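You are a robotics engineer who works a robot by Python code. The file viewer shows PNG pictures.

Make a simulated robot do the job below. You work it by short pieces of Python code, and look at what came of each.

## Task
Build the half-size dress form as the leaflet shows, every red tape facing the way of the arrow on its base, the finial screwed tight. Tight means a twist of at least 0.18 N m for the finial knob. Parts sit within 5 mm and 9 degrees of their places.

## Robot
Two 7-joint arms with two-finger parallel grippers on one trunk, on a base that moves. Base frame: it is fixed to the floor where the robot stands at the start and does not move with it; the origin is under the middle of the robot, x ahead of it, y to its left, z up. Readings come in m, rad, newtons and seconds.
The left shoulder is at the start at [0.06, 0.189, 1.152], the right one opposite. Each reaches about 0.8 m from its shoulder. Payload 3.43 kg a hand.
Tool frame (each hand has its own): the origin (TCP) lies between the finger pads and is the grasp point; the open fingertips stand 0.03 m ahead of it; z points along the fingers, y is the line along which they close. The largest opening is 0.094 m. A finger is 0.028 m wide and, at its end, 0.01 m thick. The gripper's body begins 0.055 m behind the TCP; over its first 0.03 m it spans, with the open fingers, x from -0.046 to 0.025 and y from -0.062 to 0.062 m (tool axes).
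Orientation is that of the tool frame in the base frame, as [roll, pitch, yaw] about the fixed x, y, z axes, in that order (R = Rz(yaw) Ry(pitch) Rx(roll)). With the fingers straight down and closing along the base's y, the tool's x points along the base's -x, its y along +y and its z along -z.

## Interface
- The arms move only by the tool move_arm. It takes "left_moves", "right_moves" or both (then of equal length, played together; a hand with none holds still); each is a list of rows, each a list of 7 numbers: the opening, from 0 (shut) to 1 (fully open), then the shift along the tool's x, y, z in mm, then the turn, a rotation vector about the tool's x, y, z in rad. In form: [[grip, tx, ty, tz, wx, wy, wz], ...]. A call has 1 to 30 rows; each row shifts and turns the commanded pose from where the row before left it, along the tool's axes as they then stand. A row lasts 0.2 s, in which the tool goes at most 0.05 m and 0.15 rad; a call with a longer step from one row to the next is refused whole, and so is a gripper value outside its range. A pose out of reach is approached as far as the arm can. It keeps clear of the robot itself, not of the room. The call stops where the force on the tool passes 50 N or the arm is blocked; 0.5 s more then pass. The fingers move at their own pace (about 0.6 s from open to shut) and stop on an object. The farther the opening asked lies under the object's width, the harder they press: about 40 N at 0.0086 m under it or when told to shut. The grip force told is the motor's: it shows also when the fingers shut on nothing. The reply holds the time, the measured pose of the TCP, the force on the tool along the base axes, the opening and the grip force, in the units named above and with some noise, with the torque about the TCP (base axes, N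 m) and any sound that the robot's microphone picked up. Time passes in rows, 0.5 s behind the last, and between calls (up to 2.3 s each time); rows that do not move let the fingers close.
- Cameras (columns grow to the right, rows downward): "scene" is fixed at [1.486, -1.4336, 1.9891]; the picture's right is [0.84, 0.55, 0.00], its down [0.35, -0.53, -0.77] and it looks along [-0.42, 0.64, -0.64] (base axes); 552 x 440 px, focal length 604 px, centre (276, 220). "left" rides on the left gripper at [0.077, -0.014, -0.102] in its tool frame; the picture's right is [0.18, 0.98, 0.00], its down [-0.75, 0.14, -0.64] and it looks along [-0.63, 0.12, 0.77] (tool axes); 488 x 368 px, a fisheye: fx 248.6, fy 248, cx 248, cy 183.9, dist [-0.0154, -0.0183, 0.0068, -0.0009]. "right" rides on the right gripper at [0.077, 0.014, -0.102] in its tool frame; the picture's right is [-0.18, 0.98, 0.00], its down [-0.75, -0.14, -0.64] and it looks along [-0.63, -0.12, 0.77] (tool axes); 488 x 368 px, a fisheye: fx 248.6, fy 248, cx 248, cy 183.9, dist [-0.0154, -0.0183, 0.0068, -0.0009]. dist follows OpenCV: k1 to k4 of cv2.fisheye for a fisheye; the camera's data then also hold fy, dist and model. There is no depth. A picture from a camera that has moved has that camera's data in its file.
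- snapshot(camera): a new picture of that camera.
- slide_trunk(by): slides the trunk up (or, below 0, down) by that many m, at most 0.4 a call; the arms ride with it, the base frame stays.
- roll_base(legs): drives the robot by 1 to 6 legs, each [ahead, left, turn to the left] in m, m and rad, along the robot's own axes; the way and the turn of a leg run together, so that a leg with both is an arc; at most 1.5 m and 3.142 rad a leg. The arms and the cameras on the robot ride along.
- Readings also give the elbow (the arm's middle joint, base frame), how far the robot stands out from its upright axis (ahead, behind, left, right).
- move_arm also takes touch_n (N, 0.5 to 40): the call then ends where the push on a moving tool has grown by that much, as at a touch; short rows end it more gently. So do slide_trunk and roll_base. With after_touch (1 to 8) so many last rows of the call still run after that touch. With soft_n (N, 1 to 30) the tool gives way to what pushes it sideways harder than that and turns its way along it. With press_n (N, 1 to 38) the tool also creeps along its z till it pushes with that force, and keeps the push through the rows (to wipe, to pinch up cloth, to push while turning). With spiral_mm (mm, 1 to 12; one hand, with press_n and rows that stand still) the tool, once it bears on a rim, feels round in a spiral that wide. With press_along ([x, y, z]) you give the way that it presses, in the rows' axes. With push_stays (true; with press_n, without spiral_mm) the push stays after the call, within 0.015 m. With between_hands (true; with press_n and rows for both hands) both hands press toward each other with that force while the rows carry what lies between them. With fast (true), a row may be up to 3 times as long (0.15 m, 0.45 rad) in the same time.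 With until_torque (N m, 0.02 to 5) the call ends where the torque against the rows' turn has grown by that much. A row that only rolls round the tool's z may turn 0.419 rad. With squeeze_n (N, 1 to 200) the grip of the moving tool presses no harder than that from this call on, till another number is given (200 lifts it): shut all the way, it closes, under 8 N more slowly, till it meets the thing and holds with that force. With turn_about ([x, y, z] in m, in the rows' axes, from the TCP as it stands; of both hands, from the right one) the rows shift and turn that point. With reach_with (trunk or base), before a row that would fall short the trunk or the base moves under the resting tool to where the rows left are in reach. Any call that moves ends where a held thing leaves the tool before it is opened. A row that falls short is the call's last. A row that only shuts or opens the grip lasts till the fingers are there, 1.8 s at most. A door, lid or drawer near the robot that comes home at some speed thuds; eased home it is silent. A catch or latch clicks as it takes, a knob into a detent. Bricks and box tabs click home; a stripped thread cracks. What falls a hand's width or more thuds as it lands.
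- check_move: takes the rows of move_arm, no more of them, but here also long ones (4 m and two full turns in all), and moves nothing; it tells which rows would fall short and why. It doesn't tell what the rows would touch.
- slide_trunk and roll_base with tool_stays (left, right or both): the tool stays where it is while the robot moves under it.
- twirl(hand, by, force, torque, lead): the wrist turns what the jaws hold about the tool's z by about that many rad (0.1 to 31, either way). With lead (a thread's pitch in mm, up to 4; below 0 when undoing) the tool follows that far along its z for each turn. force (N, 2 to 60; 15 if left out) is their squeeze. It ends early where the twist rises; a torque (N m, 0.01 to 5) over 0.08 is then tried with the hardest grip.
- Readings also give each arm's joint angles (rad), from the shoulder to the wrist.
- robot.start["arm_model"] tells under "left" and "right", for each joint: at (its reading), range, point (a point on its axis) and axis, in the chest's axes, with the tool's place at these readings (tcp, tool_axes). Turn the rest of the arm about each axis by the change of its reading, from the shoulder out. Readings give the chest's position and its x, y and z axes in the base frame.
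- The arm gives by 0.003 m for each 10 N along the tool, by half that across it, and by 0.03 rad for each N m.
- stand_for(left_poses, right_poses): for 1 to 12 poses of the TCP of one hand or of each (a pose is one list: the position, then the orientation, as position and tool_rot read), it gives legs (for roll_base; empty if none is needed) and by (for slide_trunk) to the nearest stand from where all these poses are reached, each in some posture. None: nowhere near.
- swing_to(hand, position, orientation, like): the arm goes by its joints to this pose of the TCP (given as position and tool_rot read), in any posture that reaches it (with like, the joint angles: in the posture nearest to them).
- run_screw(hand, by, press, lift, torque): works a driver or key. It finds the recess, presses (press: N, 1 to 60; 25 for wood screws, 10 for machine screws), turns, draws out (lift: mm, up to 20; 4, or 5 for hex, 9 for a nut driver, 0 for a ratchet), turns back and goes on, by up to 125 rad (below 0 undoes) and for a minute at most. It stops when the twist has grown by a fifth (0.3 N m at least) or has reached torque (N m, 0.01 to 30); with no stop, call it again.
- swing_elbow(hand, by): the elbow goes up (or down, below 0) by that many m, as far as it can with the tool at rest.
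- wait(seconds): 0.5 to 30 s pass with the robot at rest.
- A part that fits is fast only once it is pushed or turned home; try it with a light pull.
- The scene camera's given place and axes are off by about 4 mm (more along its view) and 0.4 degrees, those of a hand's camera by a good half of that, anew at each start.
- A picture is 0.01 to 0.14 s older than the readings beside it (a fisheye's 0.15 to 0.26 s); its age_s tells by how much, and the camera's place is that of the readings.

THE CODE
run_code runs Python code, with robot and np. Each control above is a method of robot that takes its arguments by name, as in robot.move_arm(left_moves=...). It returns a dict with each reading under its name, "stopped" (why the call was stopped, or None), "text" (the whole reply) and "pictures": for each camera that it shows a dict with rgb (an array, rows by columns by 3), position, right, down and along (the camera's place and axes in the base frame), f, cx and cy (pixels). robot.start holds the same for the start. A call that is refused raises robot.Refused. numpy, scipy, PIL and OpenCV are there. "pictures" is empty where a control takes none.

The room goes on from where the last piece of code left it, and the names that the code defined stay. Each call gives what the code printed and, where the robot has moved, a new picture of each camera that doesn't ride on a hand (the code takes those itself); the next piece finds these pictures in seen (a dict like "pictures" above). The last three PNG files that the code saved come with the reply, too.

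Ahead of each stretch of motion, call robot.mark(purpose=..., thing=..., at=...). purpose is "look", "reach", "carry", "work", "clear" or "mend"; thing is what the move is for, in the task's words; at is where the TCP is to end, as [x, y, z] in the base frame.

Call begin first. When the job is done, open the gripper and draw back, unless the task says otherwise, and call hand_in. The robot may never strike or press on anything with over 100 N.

Request:
begin()

```text
The code runs in /workdir/runs/start0.
time: 0.0
left_position: [0.4096, 0.0578, 1.1018]
left_tool_rot: [3.141, 0.0, 3.141]
left_ft_force: [-0.2, 0.0, 0.2]
left_ft_torque: [0.0, -0.01, 0.03]
left_finger_gap: 0.0941
left_finger_force: 0.1
left_joint angles: [-0.36, 0.215, 0.222, 1.754, 0.0, 0.953, 0.361]
left_elbow: [0.1824, 0.1406, 1.4368]
right_position: [0.2009, -0.4108, 1.1045]
right_tool_rot: [-3.141, 0.0, -3.141]
right_ft_force: [0.2, 0.0, 1.1]
right_ft_torque: [0.03, -0.01, 0.0]
right_finger_gap: 0.0939
right_finger_force: 0.0
right_joint angles: [1.009, 0.019, -0.005, 2.304, 0.0, 0.826, -1.009]
right_elbow: [0.0819, -0.2243, 1.467]
trunk travel left (down, up): [-0.724, 0.266]
robot x, y, heading: [0.0016, 0.0018, 0.002]
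stands out: [0.46, 0.23, 0.272, 0.474]
chest position: [0.0015, -0.0007, 1.1527]
chest axes: [[1.0, 0.0, -0.0007], [0.0, 1.0, 0.0008], [0.0007, -0.0008, 1.0]]
at 0 s; pictures: scene
```

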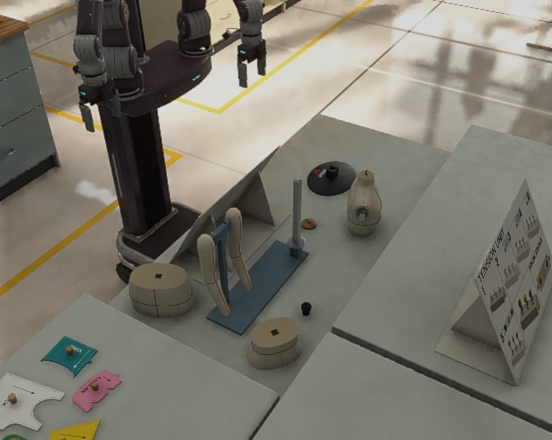

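```python
from PIL import Image
import cv2, json
print(robot.start.keys())
for k,v in robot.start.items():
    if k not in('pictures','text'): print(k,v)
P={}
for c in ['scene','left','right']:
    r=robot.snapshot(camera=c)
    p=r['pictures'][c]; P[c]=p
    print({k:v for k,v in p.items() if k!='rgb'})
    im=Image.fromarray(p['rgb']); im.resize((im.width*2,im.height*2),Image.LANCZOS).save(f'{c}.png')
```

```text
dict_keys(['stopped', 'text', 'time', 'left_position', 'left_tool_rot', 'left_ft_force', 'left_ft_torque', 'left_finger_gap', 'left_finger_force', 'left_joint angles', 'left_elbow', 'right_position', 'right_tool_rot', 'right_ft_force', 'right_ft_torque', 'right_finger_gap', 'right_finger_force', 'right_joint angles', 'right_elbow', 'trunk travel left (down, up)', 'robot x, y, heading', 'stands out', 'chest position', 'chest axes', 'pictures', 'arm_model'])
stopped None
time 0.0
left_position [0.4096, 0.0578, 1.1018]
left_tool_rot [3.141, 0.0, 3.141]
left_ft_force [-0.2, 0.0, 0.2]
left_ft_torque [0.0, -0.01, 0.03]
left_finger_gap 0.0941
left_finger_force 0.1
left_joint angles [-0.36, 0.215, 0.222, 1.754, 0.0, 0.953, 0.361]
left_elbow [0.1824, 0.1406, 1.4368]
right_position [0.2009, -0.4108, 1.1045]
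right_tool_rot [-3.141, 0.0, -3.141]
right_ft_force [0.2, 0.0, 1.1]
right_ft_torque [0.03, -0.01, 0.0]
right_finger_gap 0.0939
right_finger_force 0.0
right_joint angles [1.009, 0.019, -0.005, 2.304, 0.0, 0.826, -1.009]
right_elbow [0.0819, -0.2243, 1.467]
trunk travel left (down, up) [-0.724, 0.266]
robot x, y, heading [0.0016, 0.0018, 0.002]
stands out [0.46, 0.23, 0.272, 0.474]
chest position [0.0015, -0.0007, 1.1527]
chest axes [[1.0, 0.0, -0.0007], [0.0, 1.0, 0.0008], [0.0007, -0.0008, 1.0]]
arm_model {'left': {'at': [-0.36041, 0.21468, 0.22166, 1.75318, 0.0, 0.95208, 0.36041], 'range': [[-2.25147, 2.25147], [-0.31416, 2.70526], [-0.45379, 1.65806], [0.03491, 2.56563], [-2.86234, 2.86234], [-2.00713, 0.95993], [-3.00197, 3.00197]], 'point': [[0.0593, 0.1897, -0.0997], [0.0592, 0.1898, 0.0003], [0.0907, 0.178, 0.1554], [0.1828, 0.1433, 0.2847], [0.2677, 0.1113, 0.2629], [0.4079, 0.0584, 0.1563], [0.408, 0.0584, 0.0863]], 'axis': [[-0.0007, 0.0008, 1.0], [0.3526, 0.9358, -0.0005], [0.3526, 0.9358, -0.0005], [0.3526, 0.9358, -0.0005], [-0.7626, 0.2877, 0.5793], [0.3527, 0.9357, -0.0005], [-0.0006, 0.0007, 1.0]], 'slides': [False, False, False, False, False, False, False], 'tcp': [0.408, 0.0583, -0.0487], 'tool_axes': [[-1.0, 0.0, -0.0006], [0.0, 1.0, -0.0007], [0.0006, -0.0007, -1.0]]}, 'right': {'at': [1.00897, 0.01902, -0.00593, 2.30349, 0.0, 0.82502, -1.00915], 'range': [[-2.25147, 2.25147], [-0.31416, 2.70526], [-0.45379, 1.65806], [0.03491, 2.56563], [-2.86234, 2.86234], [-2.00713, 0.95993], [-3.00197, 3.00197]], 'point': [[0.0593, -0.188, -0.0994], [0.0592, -0.1879, 0.0006], [0.0607, -0.1903, 0.1593], [0.0801, -0.2213, 0.3177], [0.1266, -0.295, 0.2845], [0.1986, -0.4095, 0.1599], [0.1987, -0.4095, 0.0899]], 'axis': [[0.0007, -0.0008, -1.0], [0.8463, 0.5327, 0.0002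], [0.8463, 0.5327, 0.0002], [0.8463, 0.5327, 0.0002], [0.3918, -0.6222, -0.6777], [0.8463, 0.5327, 0.0002], [0.0008, -0.0009, -1.0]], 'slides': [False, False, False, False, False, False, False], 'tcp': [0.1988, -0.4097, -0.0451], 'tool_axes': [[-1.0, -0.0001, -0.0008], [-0.0001, 1.0, -0.0009], [0.0008, -0.0009, -1.0]]}}
{'position': array([ 1.486 , -1.4336,  1.9891]), 'right': array([0.8354, 0.5497, 0.    ]), 'down': array([ 0.3516, -0.5343, -0.7688]), 'along': array([-0.4226,  0.6422, -0.6395]), 'f': 604.4, 'cx': 276.0, 'cy': 220.0, 'age_s': 0.024}
{'position': array([0.3332, 0.0423, 1.2042]), 'right': array([-0.1848,  0.9828,  0.0018]), 'down': array([0.7541, 0.1407, 0.6415]), 'along': array([ 0.6302,  0.1199, -0.7671]), 'f': 248.6, 'cx': 248.0, 'cy': 183.9, 'fy': 248.0, 'dist': array([-0.0154, -0.0183,  0.0068, -0.0009]), 'model': 'fisheye', 'age_s': 0.235}
{'position': array([ 0.1238, -0.3978,  1.2074]), 'right': array([0.1853, 0.9827, 0.0012]), 'down': array([ 0.7534, -0.1428,  0.6419]), 'along': array([ 0.6309, -0.1181, -0.7669]), 'f': 248.6, 'cx': 248.0, 'cy': 183.9, 'fy': 248.0, 'dist': array([-0.0154, -0.0183,  0.0068, -0.0009]), 'model': 'fisheye', 'age_s': 0.189}
at 0 s; pictures: scene.png, left.png, right.png
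```

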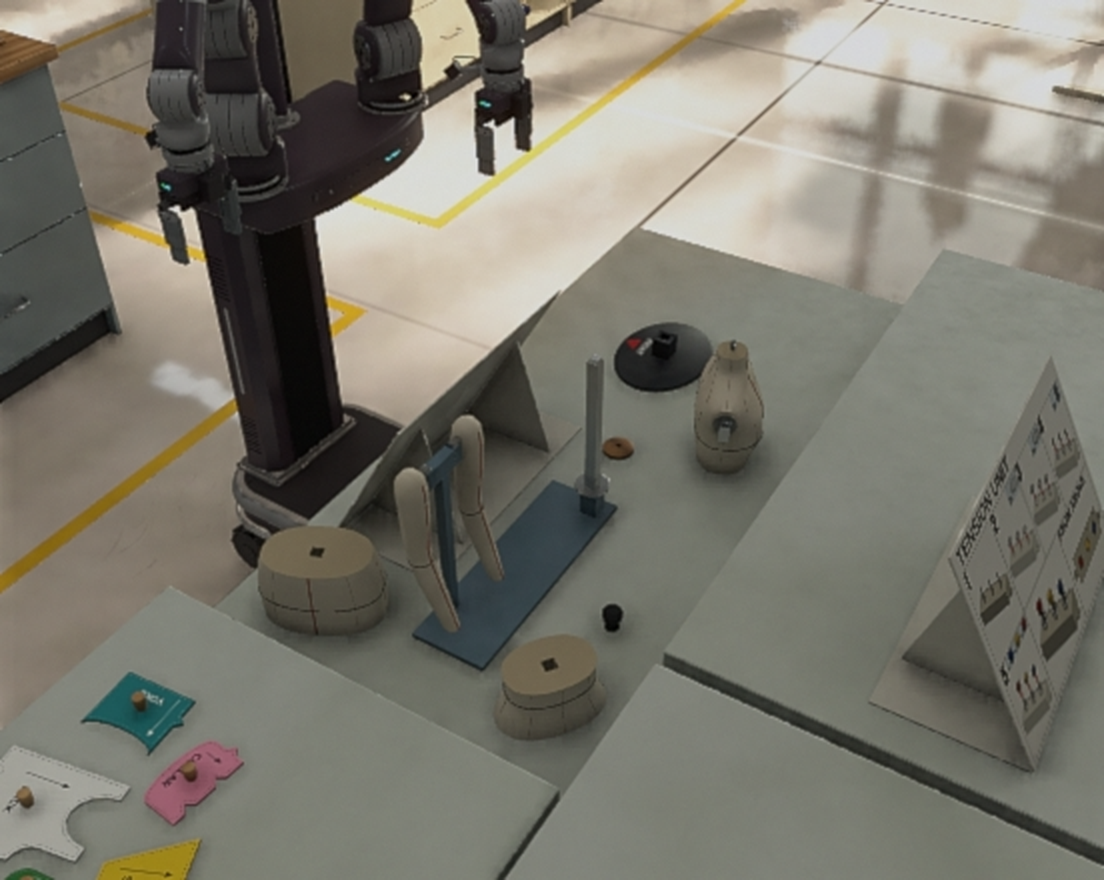

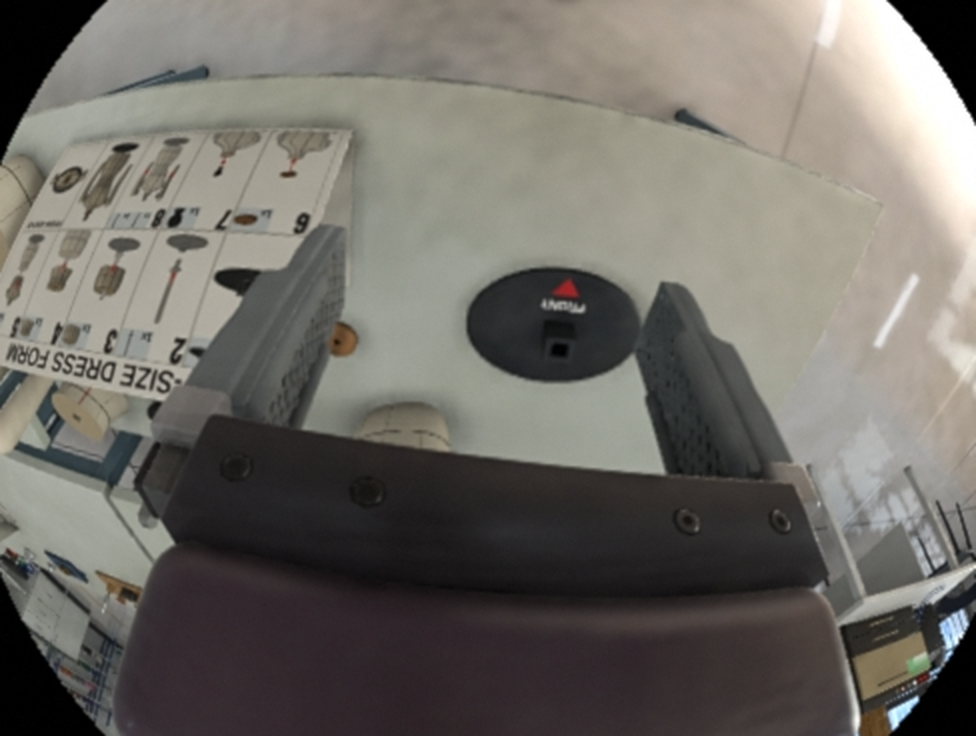

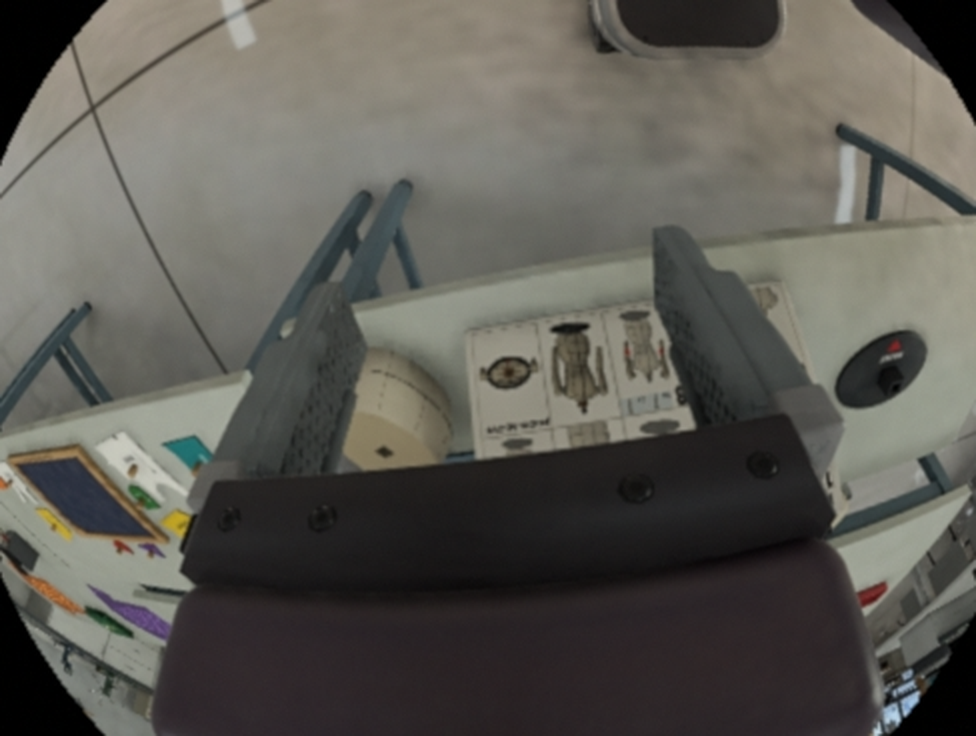

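```python
from scipy.spatial.transform import Rotation as Rot
def snap(c,n=1):
    ims=[]
    for i in range(n):
        p=robot.snapshot(camera=c)['pictures'][c]; ims.append(p['rgb'].astype(np.float32))
    p=dict(p); p['rgb']=np.mean(ims,0).round().astype(np.uint8); p['f32']=np.mean(ims,0)
    return p
def Rc(p): return np.array([p['right'],p['down'],p['along']]).T
def proj(p,X):
    X=np.asarray(X,float); q=(X-p['position'])@Rc(p)
    if 'dist' in p:
        r=np.hypot(q[...,0],q[...,1]); th=np.arctan2(r,q[...,2]); k=p['dist']
        td=th*(1+k[0]*th**2+k[1]*th**4+k[2]*th**6+k[3]*th**8); s=td/np.maximum(r,1e-12)
        return np.stack([p['cx']+p['f']*s*q[...,0],p['cy']+p['fy']*s*q[...,1]],-1)
    return np.stack([p['cx']+p['f']*q[...,0]/q[...,2],p['cy']+p['f']*q[...,1]/q[...,2]],-1)
def ray(p,uv):
    u,v=uv
    if 'dist' in p:
        a=(u-p['cx'])/p['f']; b=(v-p['cy'])/p['fy']; td=np.hypot(a,b); th=td; k=p['dist']
        for i in range(30):
            th=td/(1+k[0]*th**2+k[1]*th**4+k[2]*th**6+k[3]*th**8)
        d=np.array([a/td*np.sin(th),b/td*np.sin(th),np.cos(th)])
    else:
        d=np.array([(u-p['cx'])/p['f'],(v-p['cy'])/p['f'],1.]); d/=np.linalg.norm(d)
    return Rc(p)@d
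def onz(p,uv,z):
    d=ray(p,uv); return p['position']+d*(z-p['position'][2])/d[2]
def tri(obs):
    A=np.zeros((3,3));b=np.zeros(3)
    for p,uv in obs:
        d=ray(p,uv);M=np.eye(3)-np.outer(d,d);A+=M;b+=M@p['position']
    X=np.linalg.solve(A,b)
    return X,[np.round(proj(p,X)-np.array(uv),1) for p,uv in obs]
def view(p,target,half,size=800,up=(0,0,1),gain=1.0):
    # pinhole view toward target
    a=np.array(target,float)-p['position'];D=np.linalg.norm(a);a/=D
    r=np.cross(a,up);r/=np.linalg.norm(r);d=np.cross(a,r)
    g=np.linspace(-half,half,size);U,V=np.meshgrid(g,g)
    X=np.array(target)+U[...,None]*r+V[...,None]*d
    uv=proj(p,X).astype(np.float32)
    im=cv2.remap(p.get('f32',p['rgb']).astype(np.float32),uv[...,0],uv[...,1],cv2.INTER_CUBIC)
    return np.clip(im*gain,0,255).astype(np.uint8)
def crop(p,u0,v0,u1,v1,s,gain=1.0,grid=10,name=None,pts=None):
    im=p.get('f32',p['rgb']).astype(np.float32)
    W=int((u1-u0)*s);H=int((v1-v0)*s)
    U,V=np.meshgrid(u0+np.arange(W)/s,v0+np.arange(H)/s)
    o=np.clip(cv2.remap(im,U.astype(np.float32),V.astype(np.float32),cv2.INTER_CUBIC)*gain,0,255).astype(np.uint8).copy()
    if grid:
        for u in range(int(np.ceil(u0/grid)*grid),u1,grid):
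            x=int((u-u0)*s);cv2.line(o,(x,0),(x,8),(255,255,0),1);cv2.putText(o,str(u),(x+2,20),0,0.4,(255,255,0),1)
        for v in range(int(np.ceil(v0/grid)*grid),v1,grid):
            y=int((v-v0)*s);cv2.line(o,(0,y),(8,y),(255,255,0),1);cv2.putText(o,str(v),(10,y+4),0,0.4,(255,255,0),1)
        for u in range(int(np.ceil(u0/grid)*grid),u1,grid):
            for v in range(int(np.ceil(v0/grid)*grid),v1,grid):
                cv2.circle(o,(int((u-u0)*s),int((v-v0)*s)),1,(0,255,255),-1)
    if pts is not None:
        for q in np.array(pts).reshape(-1,2):
            cv2.circle(o,(int(round((q[0]-u0)*s)),int(round((q[1]-v0)*s))),2,(255,0,255),-1)
    if name: Image.fromarray(o).save(name)
    return o
S0=snap('scene',12);L0=snap('left',12);R0=snap('right',12)
a=crop(L0,0,50,190,210,6,1.3,0); Image.fromarray(a[::-1,::-1]).save('a.png')
a=crop(R0,220,130,420,250,6,1.3,0); Image.fromarray(a[::-1,::-1]).save('b.png')
crop(S0,110,140,400,390,4,1.5,20,'c.png');
```

```text
at 0 s; pictures: a.png, b.png, c.png
```

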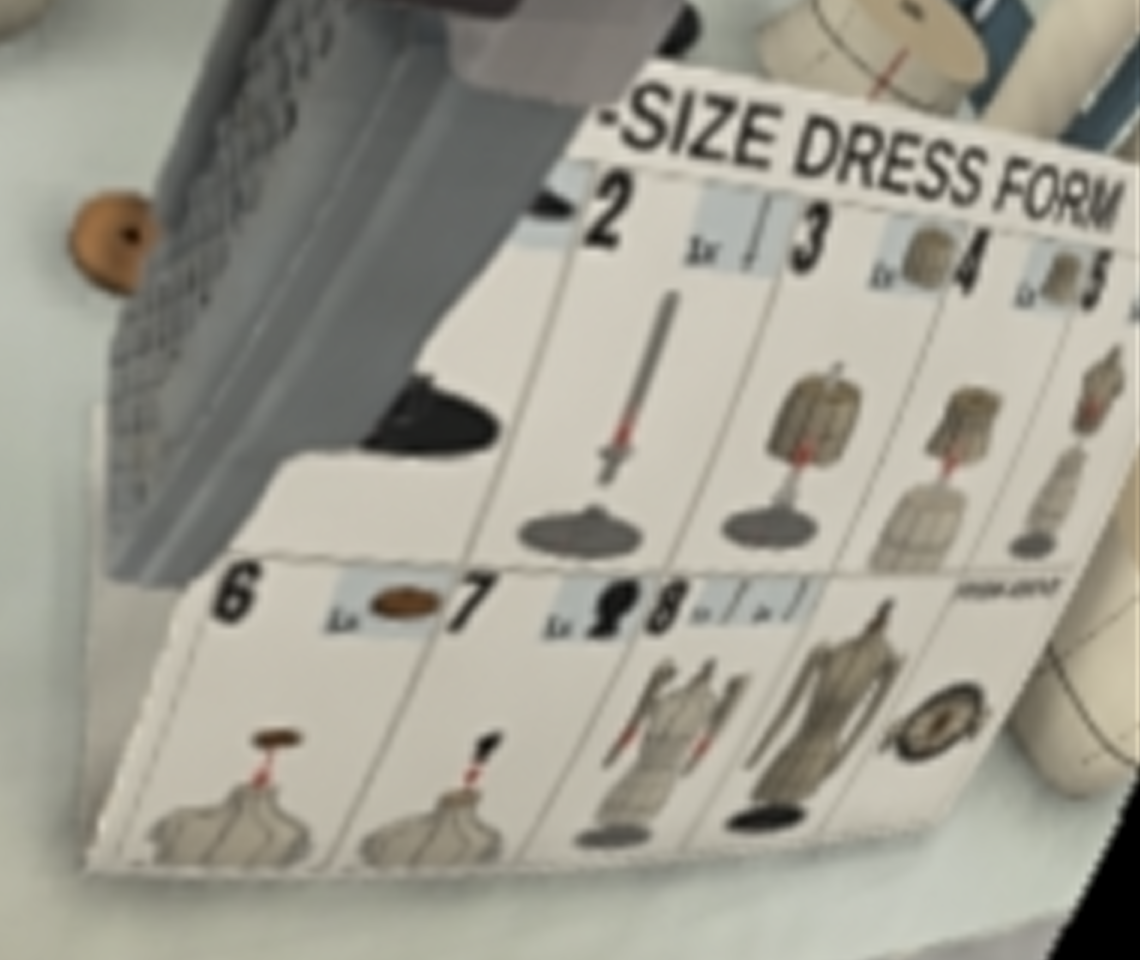

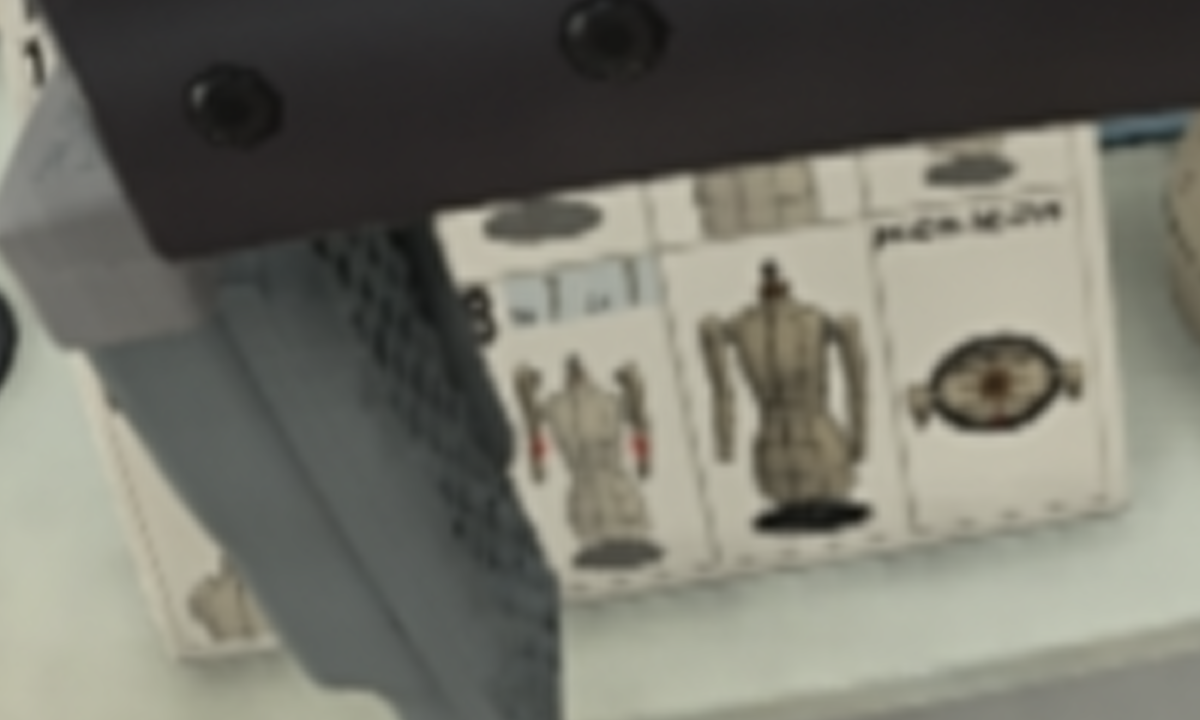

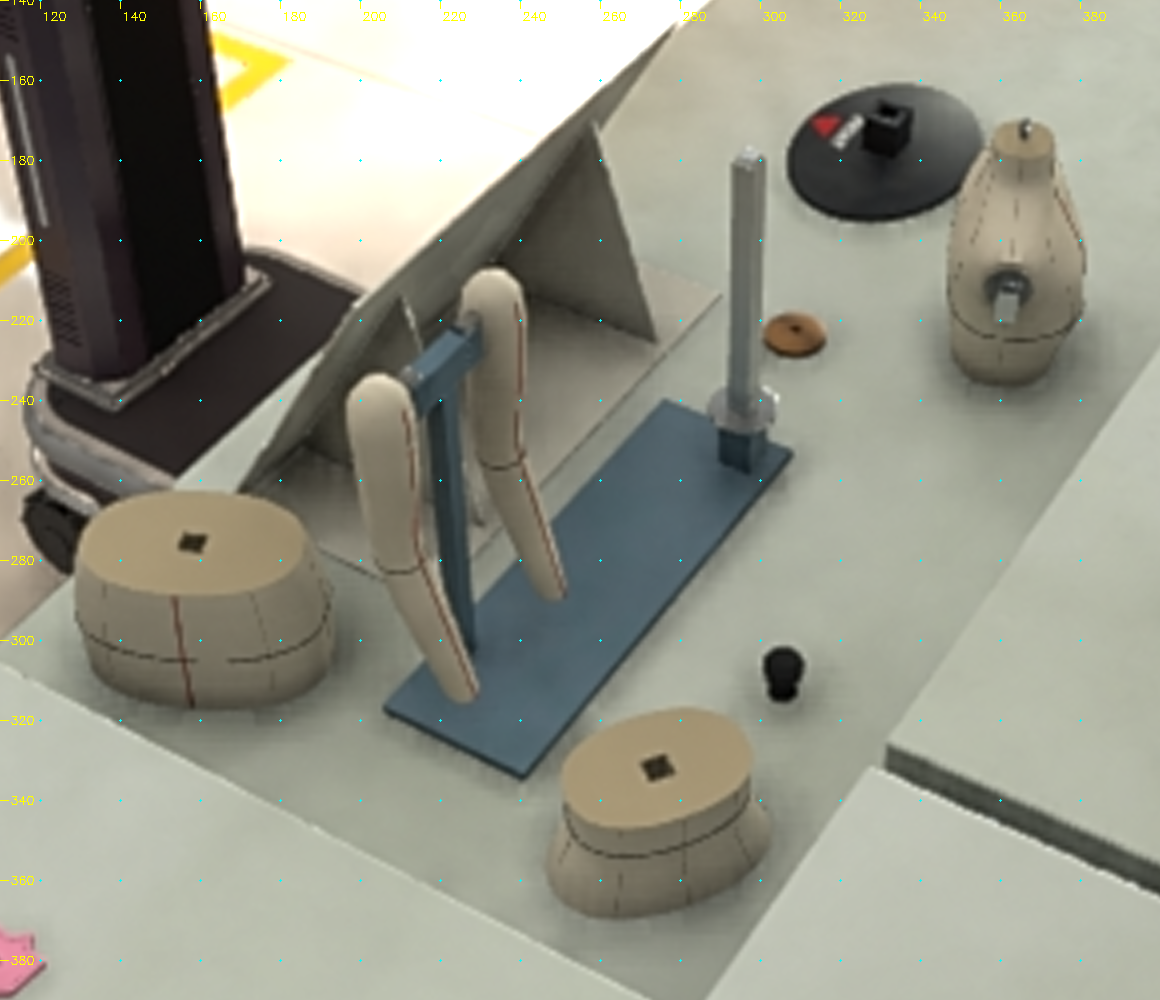

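```python
crop(S0,295,150,395,250,10,1.6,10,'a.png');
crop(L0,155,120,335,240,6,1.3,10,'b.png');
crop(R0,160,155,260,245,10,1.4,10,'c.png');
```

```text
at 0 s; pictures: a.png, b.png, c.png
```

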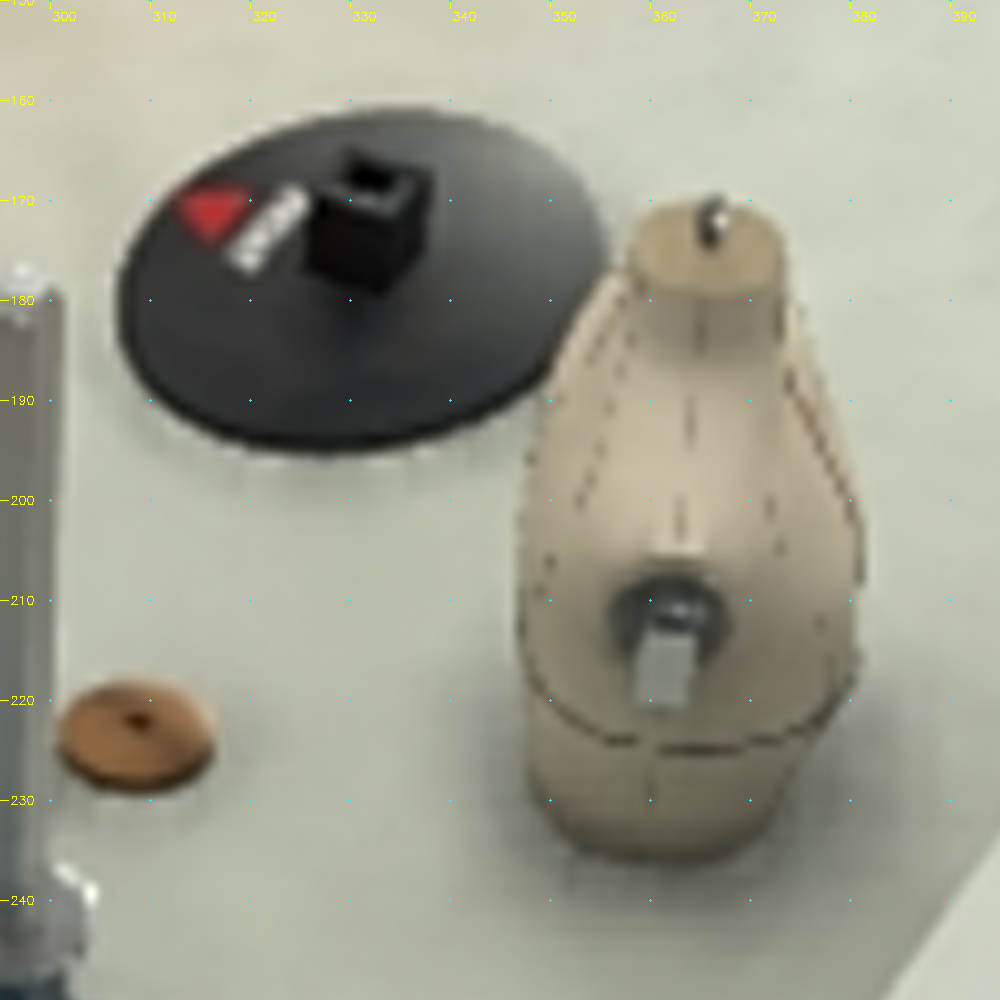

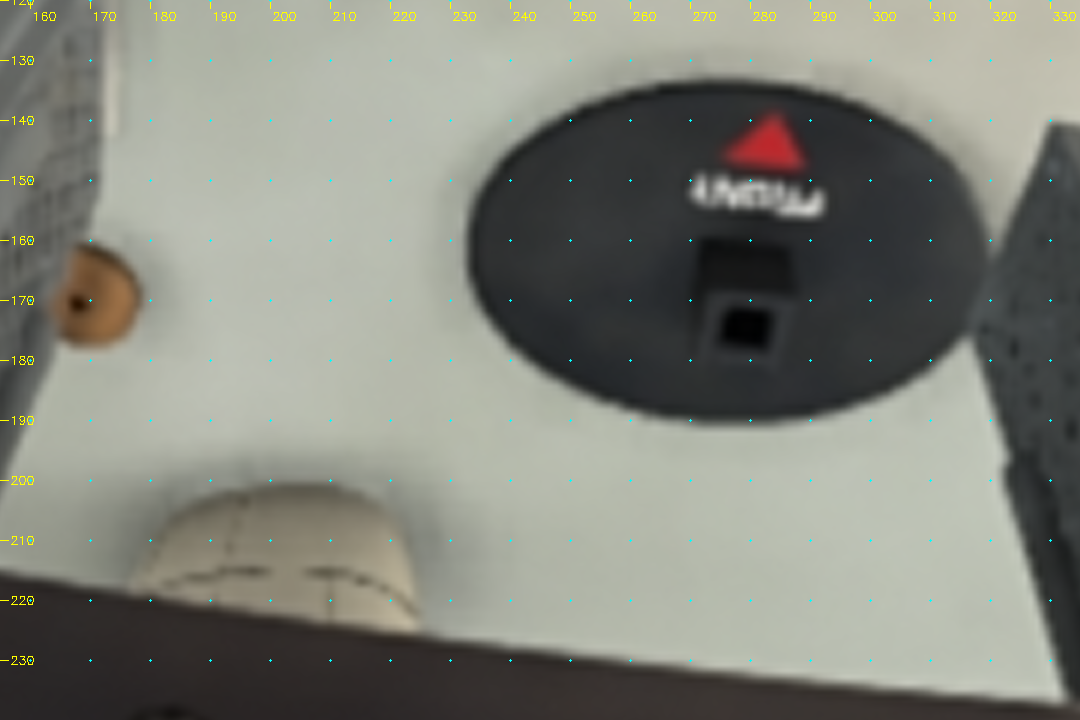

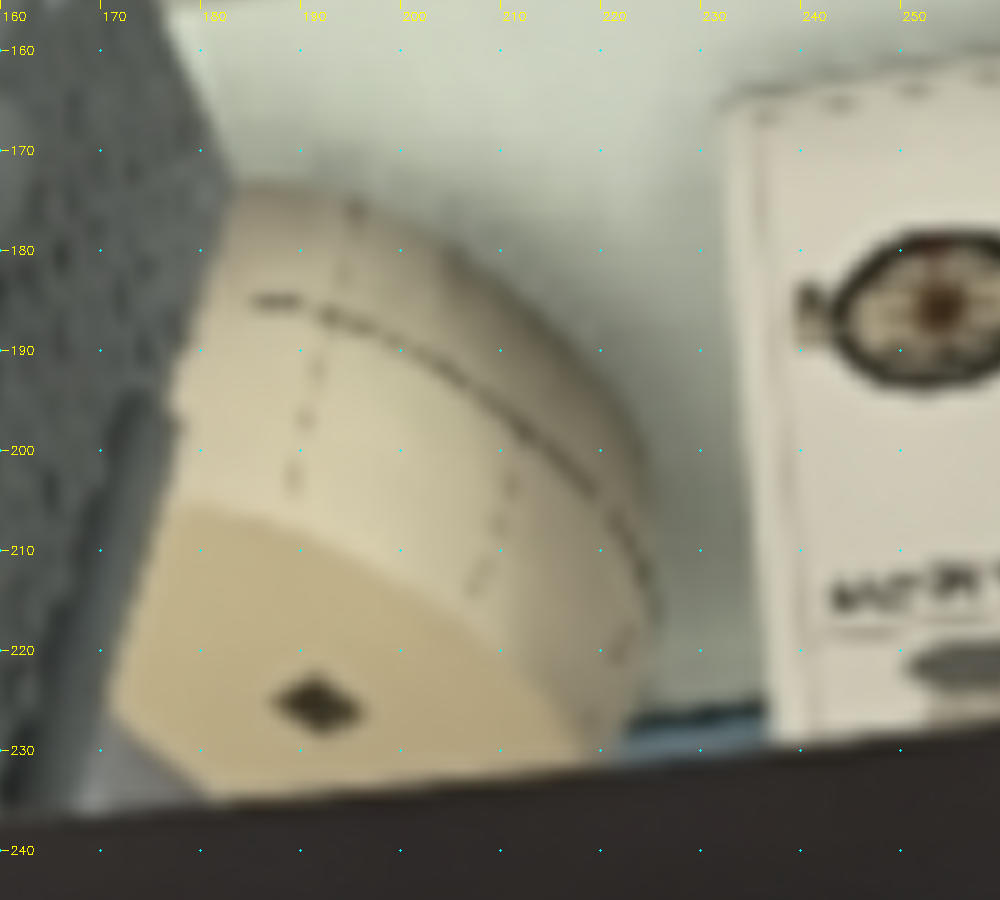

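```python
np.set_printoptions(precision=4,suppress=True,linewidth=160)
print('socket',tri([(S0,(332.2,167.8)),(L0,(279.3,174.7))]))
print('arrow',tri([(S0,(316.3,171.2)),(L0,(282.7,144.8))]))
print('cap',tri([(S0,(308.7,222.1)),(L0,(168,170.5))]))
print('hiphole',tri([(S0,(158,275.7)),(R0,(191.7,225.5))]))
crop(S0,120,250,210,330,11,1.7,10,'a.png');
crop(S0,235,290,325,380,11,1.7,10,'b.png');
crop(S0,190,170,320,340,6,1.7,10,'c.png');
```

```text
socket (array([0.6693, 0.1799, 0.7416]), [array([ 0.6, -0.5]), array([-0.7, -0.9])])
arrow (array([0.6079, 0.1755, 0.7055]), [array([ 0.7, -0.5]), array([-0.8, -1.1])])
cap (array([ 0.7348, -0.093 ,  0.7058]), [array([ 0.4, -0.2]), array([-0.3, -0.4])])
hiphole (array([ 0.5638, -0.625 ,  0.8054]), [array([-0.2,  0.1]), array([0.2, 0.1])])
at 0 s; pictures: a.png, b.png, c.png
```

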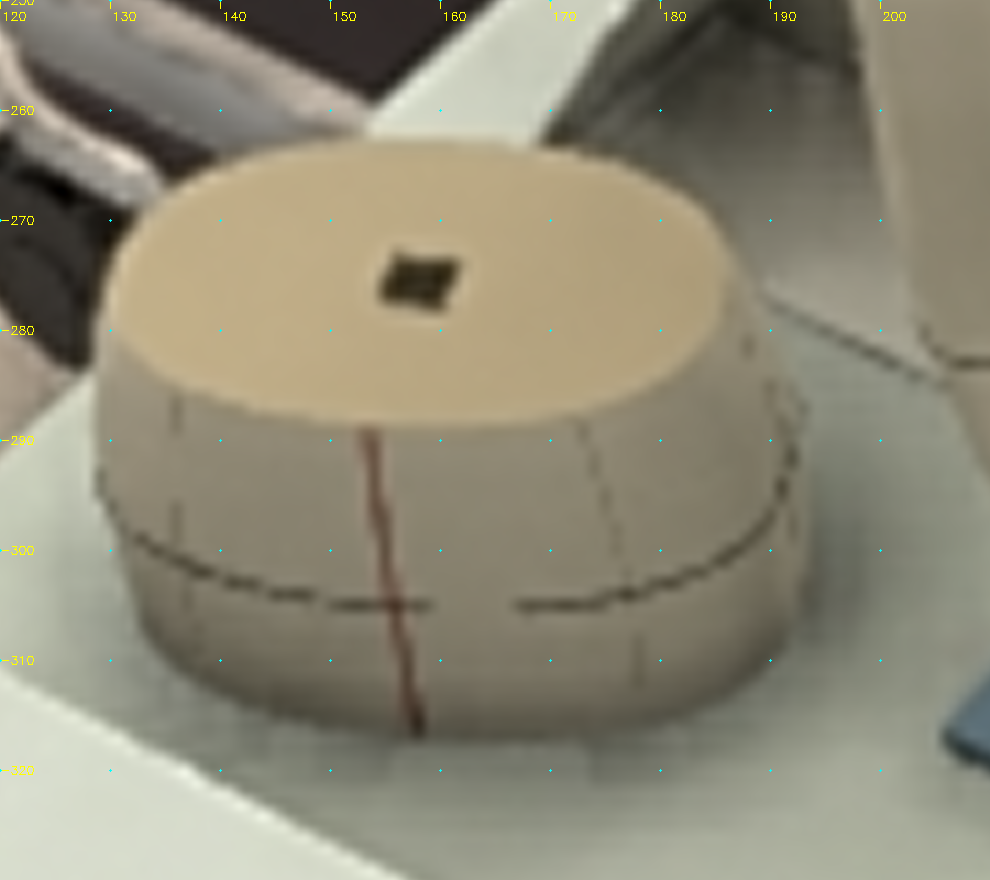

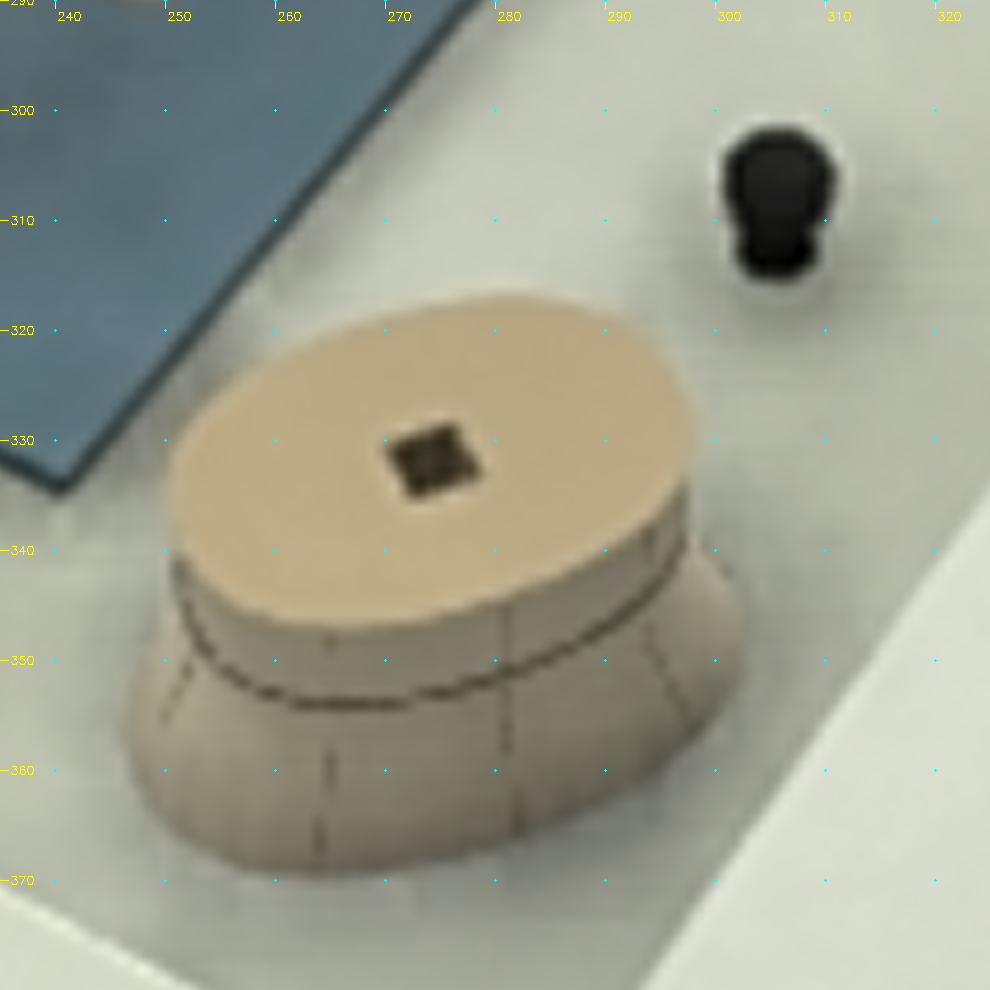

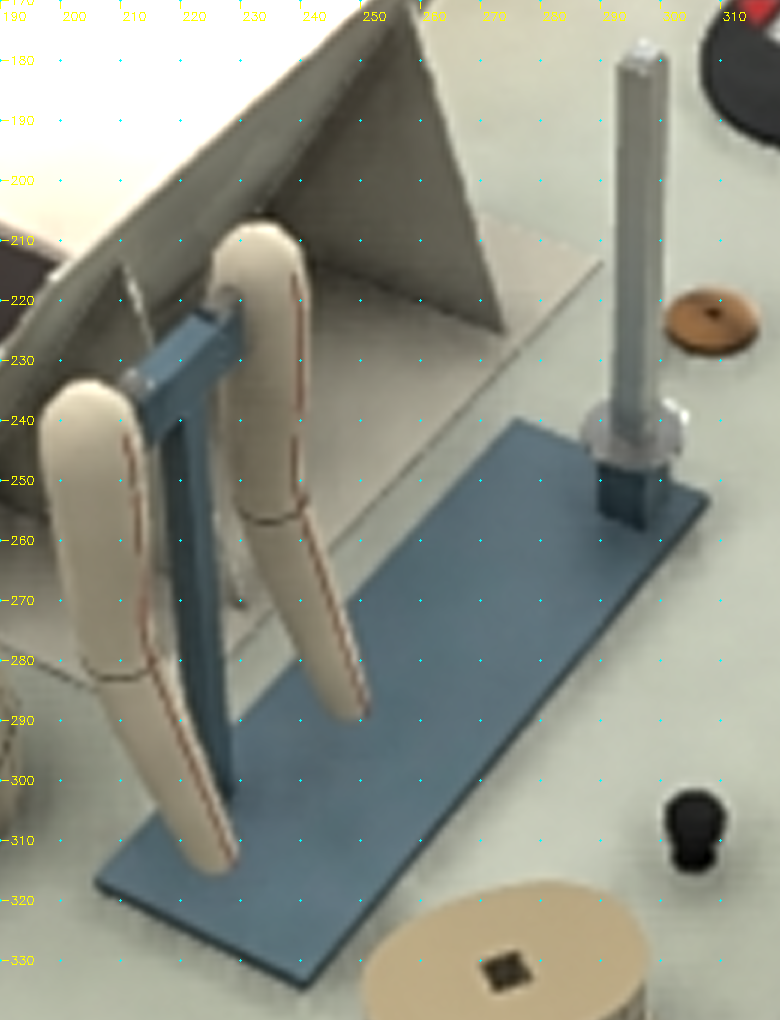

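```python
ZT=0.697
def topview(p,x0,x1,y0,y1,z,s=1000,gain=1.5,name=None,grid=0.05):
    # image: up = +x, left = +y
    H=int((x1-x0)*s);W=int((y1-y0)*s)
    Y,X=np.meshgrid(y1-np.arange(W)/s,x1-np.arange(H)/s)
    uv=proj(p,np.stack([X,Y,np.full_like(X,z)],-1)).astype(np.float32)
    o=np.clip(cv2.remap(p.get('f32',p['rgb']).astype(np.float32),uv[...,0],uv[...,1],cv2.INTER_CUBIC)*gain,0,255).astype(np.uint8).copy()
    if grid:
        xs=np.arange(np.ceil(x0/grid),np.floor(x1/grid)+1)*grid; ys=np.arange(np.ceil(y0/grid),np.floor(y1/grid)+1)*grid
        for x in xs:
            cv2.putText(o,f'{x:.3f}'.rstrip('0'),(2,int((x1-x)*s)+4),0,0.38,(255,255,0),1)
            for y in ys: cv2.circle(o,(int(round((y1-y)*s)),int(round((x1-x)*s))),1,(0,255,255),-1)
        for y in ys: cv2.putText(o,f'{y:.3f}'.rstrip('0'),(int((y1-y)*s)-16,12),0,0.38,(255,255,0),1)
    if name: Image.fromarray(o).save(name)
    return o
topview(S0,0.3,1.2,-0.9,0.55,ZT,900,1.5,'a.png',0.1)
topview(L0,0.3,1.0,-0.7,0.55,ZT,900,1.2,'b.png',0.1)
for n,uv,z in [('rack1',(206,317),.70),('rack2',(240.5,333.5),.70),('rack3',(308,253),.70),('rack4',(276,240),.70),('finial',(305.5,312),.70),
  ('holder',(297,258),.70),('post',(228.5,303),.70)]:
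    print(n,onz(S0,uv,z))
for z in [.77,.78,.79,.80]: print('waist',z,onz(S0,(274.3,332),z))
for z in [.86,.88,.9,.92,.94]: print('neck',z,onz(S0,(365.7,174.7),z))
for z in [.9,.92,.94,.96,.98,1.0]: print('pole',z,onz(S0,(297,178.5),z))
for z in [.9,.92,.94,.96,.98,1.0]: print('arm',z,onz(S0,(204.5,236),z),onz(S0,(233.5,210),z))
```

```text
rack1 [ 0.7038 -0.6009  0.7   ]
rack2 [ 0.8189 -0.5956  0.7   ]
rack3 [ 0.8066 -0.2189  0.7   ]
rack4 [ 0.6893 -0.2229  0.7   ]
finial [ 0.9266 -0.4322  0.7   ]
holder [ 0.7898 -0.2572  0.7   ]
post [ 0.7248 -0.5242  0.7   ]
waist 0.77 [ 0.9251 -0.5892  0.77  ]
waist 0.78 [ 0.9297 -0.5961  0.78  ]
waist 0.79 [ 0.9343 -0.603   0.79  ]
waist 0.8 [ 0.9389 -0.6099  0.8   ]
neck 0.86 [0.8554 0.0486 0.86  ]
neck 0.88 [0.8666 0.0223 0.88  ]
neck 0.9 [ 0.8778 -0.0039  0.9   ]
neck 0.92 [ 0.8889 -0.0302  0.92  ]
neck 0.94 [ 0.9001 -0.0565  0.94  ]
pole 0.9 [ 0.7106 -0.1379  0.9   ]
pole 0.92 [ 0.7248 -0.1617  0.92  ]
pole 0.94 [ 0.7391 -0.1855  0.94  ]
pole 0.96 [ 0.7533 -0.2093  0.96  ]
pole 0.98 [ 0.7676 -0.2331  0.98  ]
pole 1.0 [ 0.7818 -0.2569  1.    ]
arm 0.9 [ 0.6407 -0.5043  0.9   ] [ 0.6395 -0.3695  0.9   ]
arm 0.92 [ 0.6563 -0.5214  0.92  ] [ 0.655  -0.3891  0.92  ]
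arm 0.94 [ 0.6718 -0.5384  0.94  ] [ 0.6706 -0.4086  0.94  ]
arm 0.96 [ 0.6873 -0.5555  0.96  ] [ 0.6861 -0.4281  0.96  ]
arm 0.98 [ 0.7028 -0.5726  0.98  ] [ 0.7017 -0.4477  0.98  ]
arm 1.0 [ 0.7183 -0.5896  1.    ] [ 0.7172 -0.4672  1.    ]
at 0 s; pictures: a.png, b.png
```

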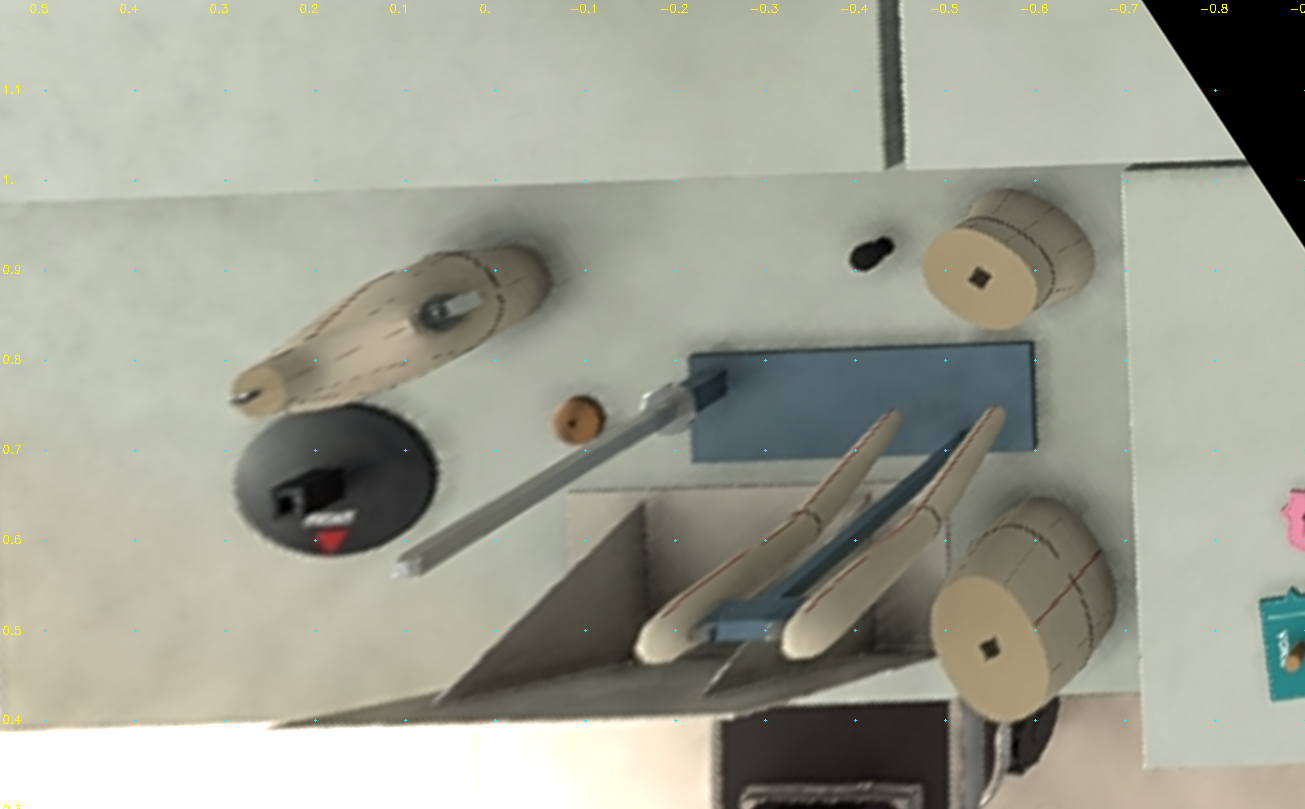

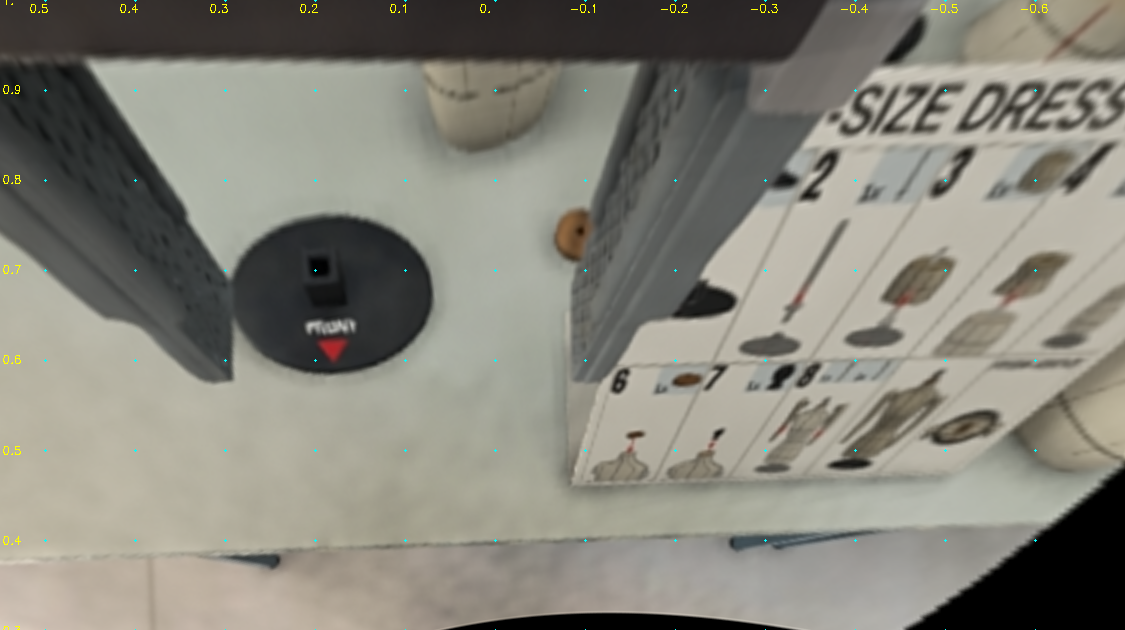

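```python
topview(S0,0.44,0.70,-0.76,-0.50,0.8054,3500,1.6,'a.png',0.02)
topview(S0,0.81,1.07,-0.73,-0.47,0.785,3500,1.6,'b.png',0.02)
crop(L0,0,160,110,260,9,1.3,10,'c.png');
```

```text
at 0 s; pictures: a.png, b.png, c.png
```

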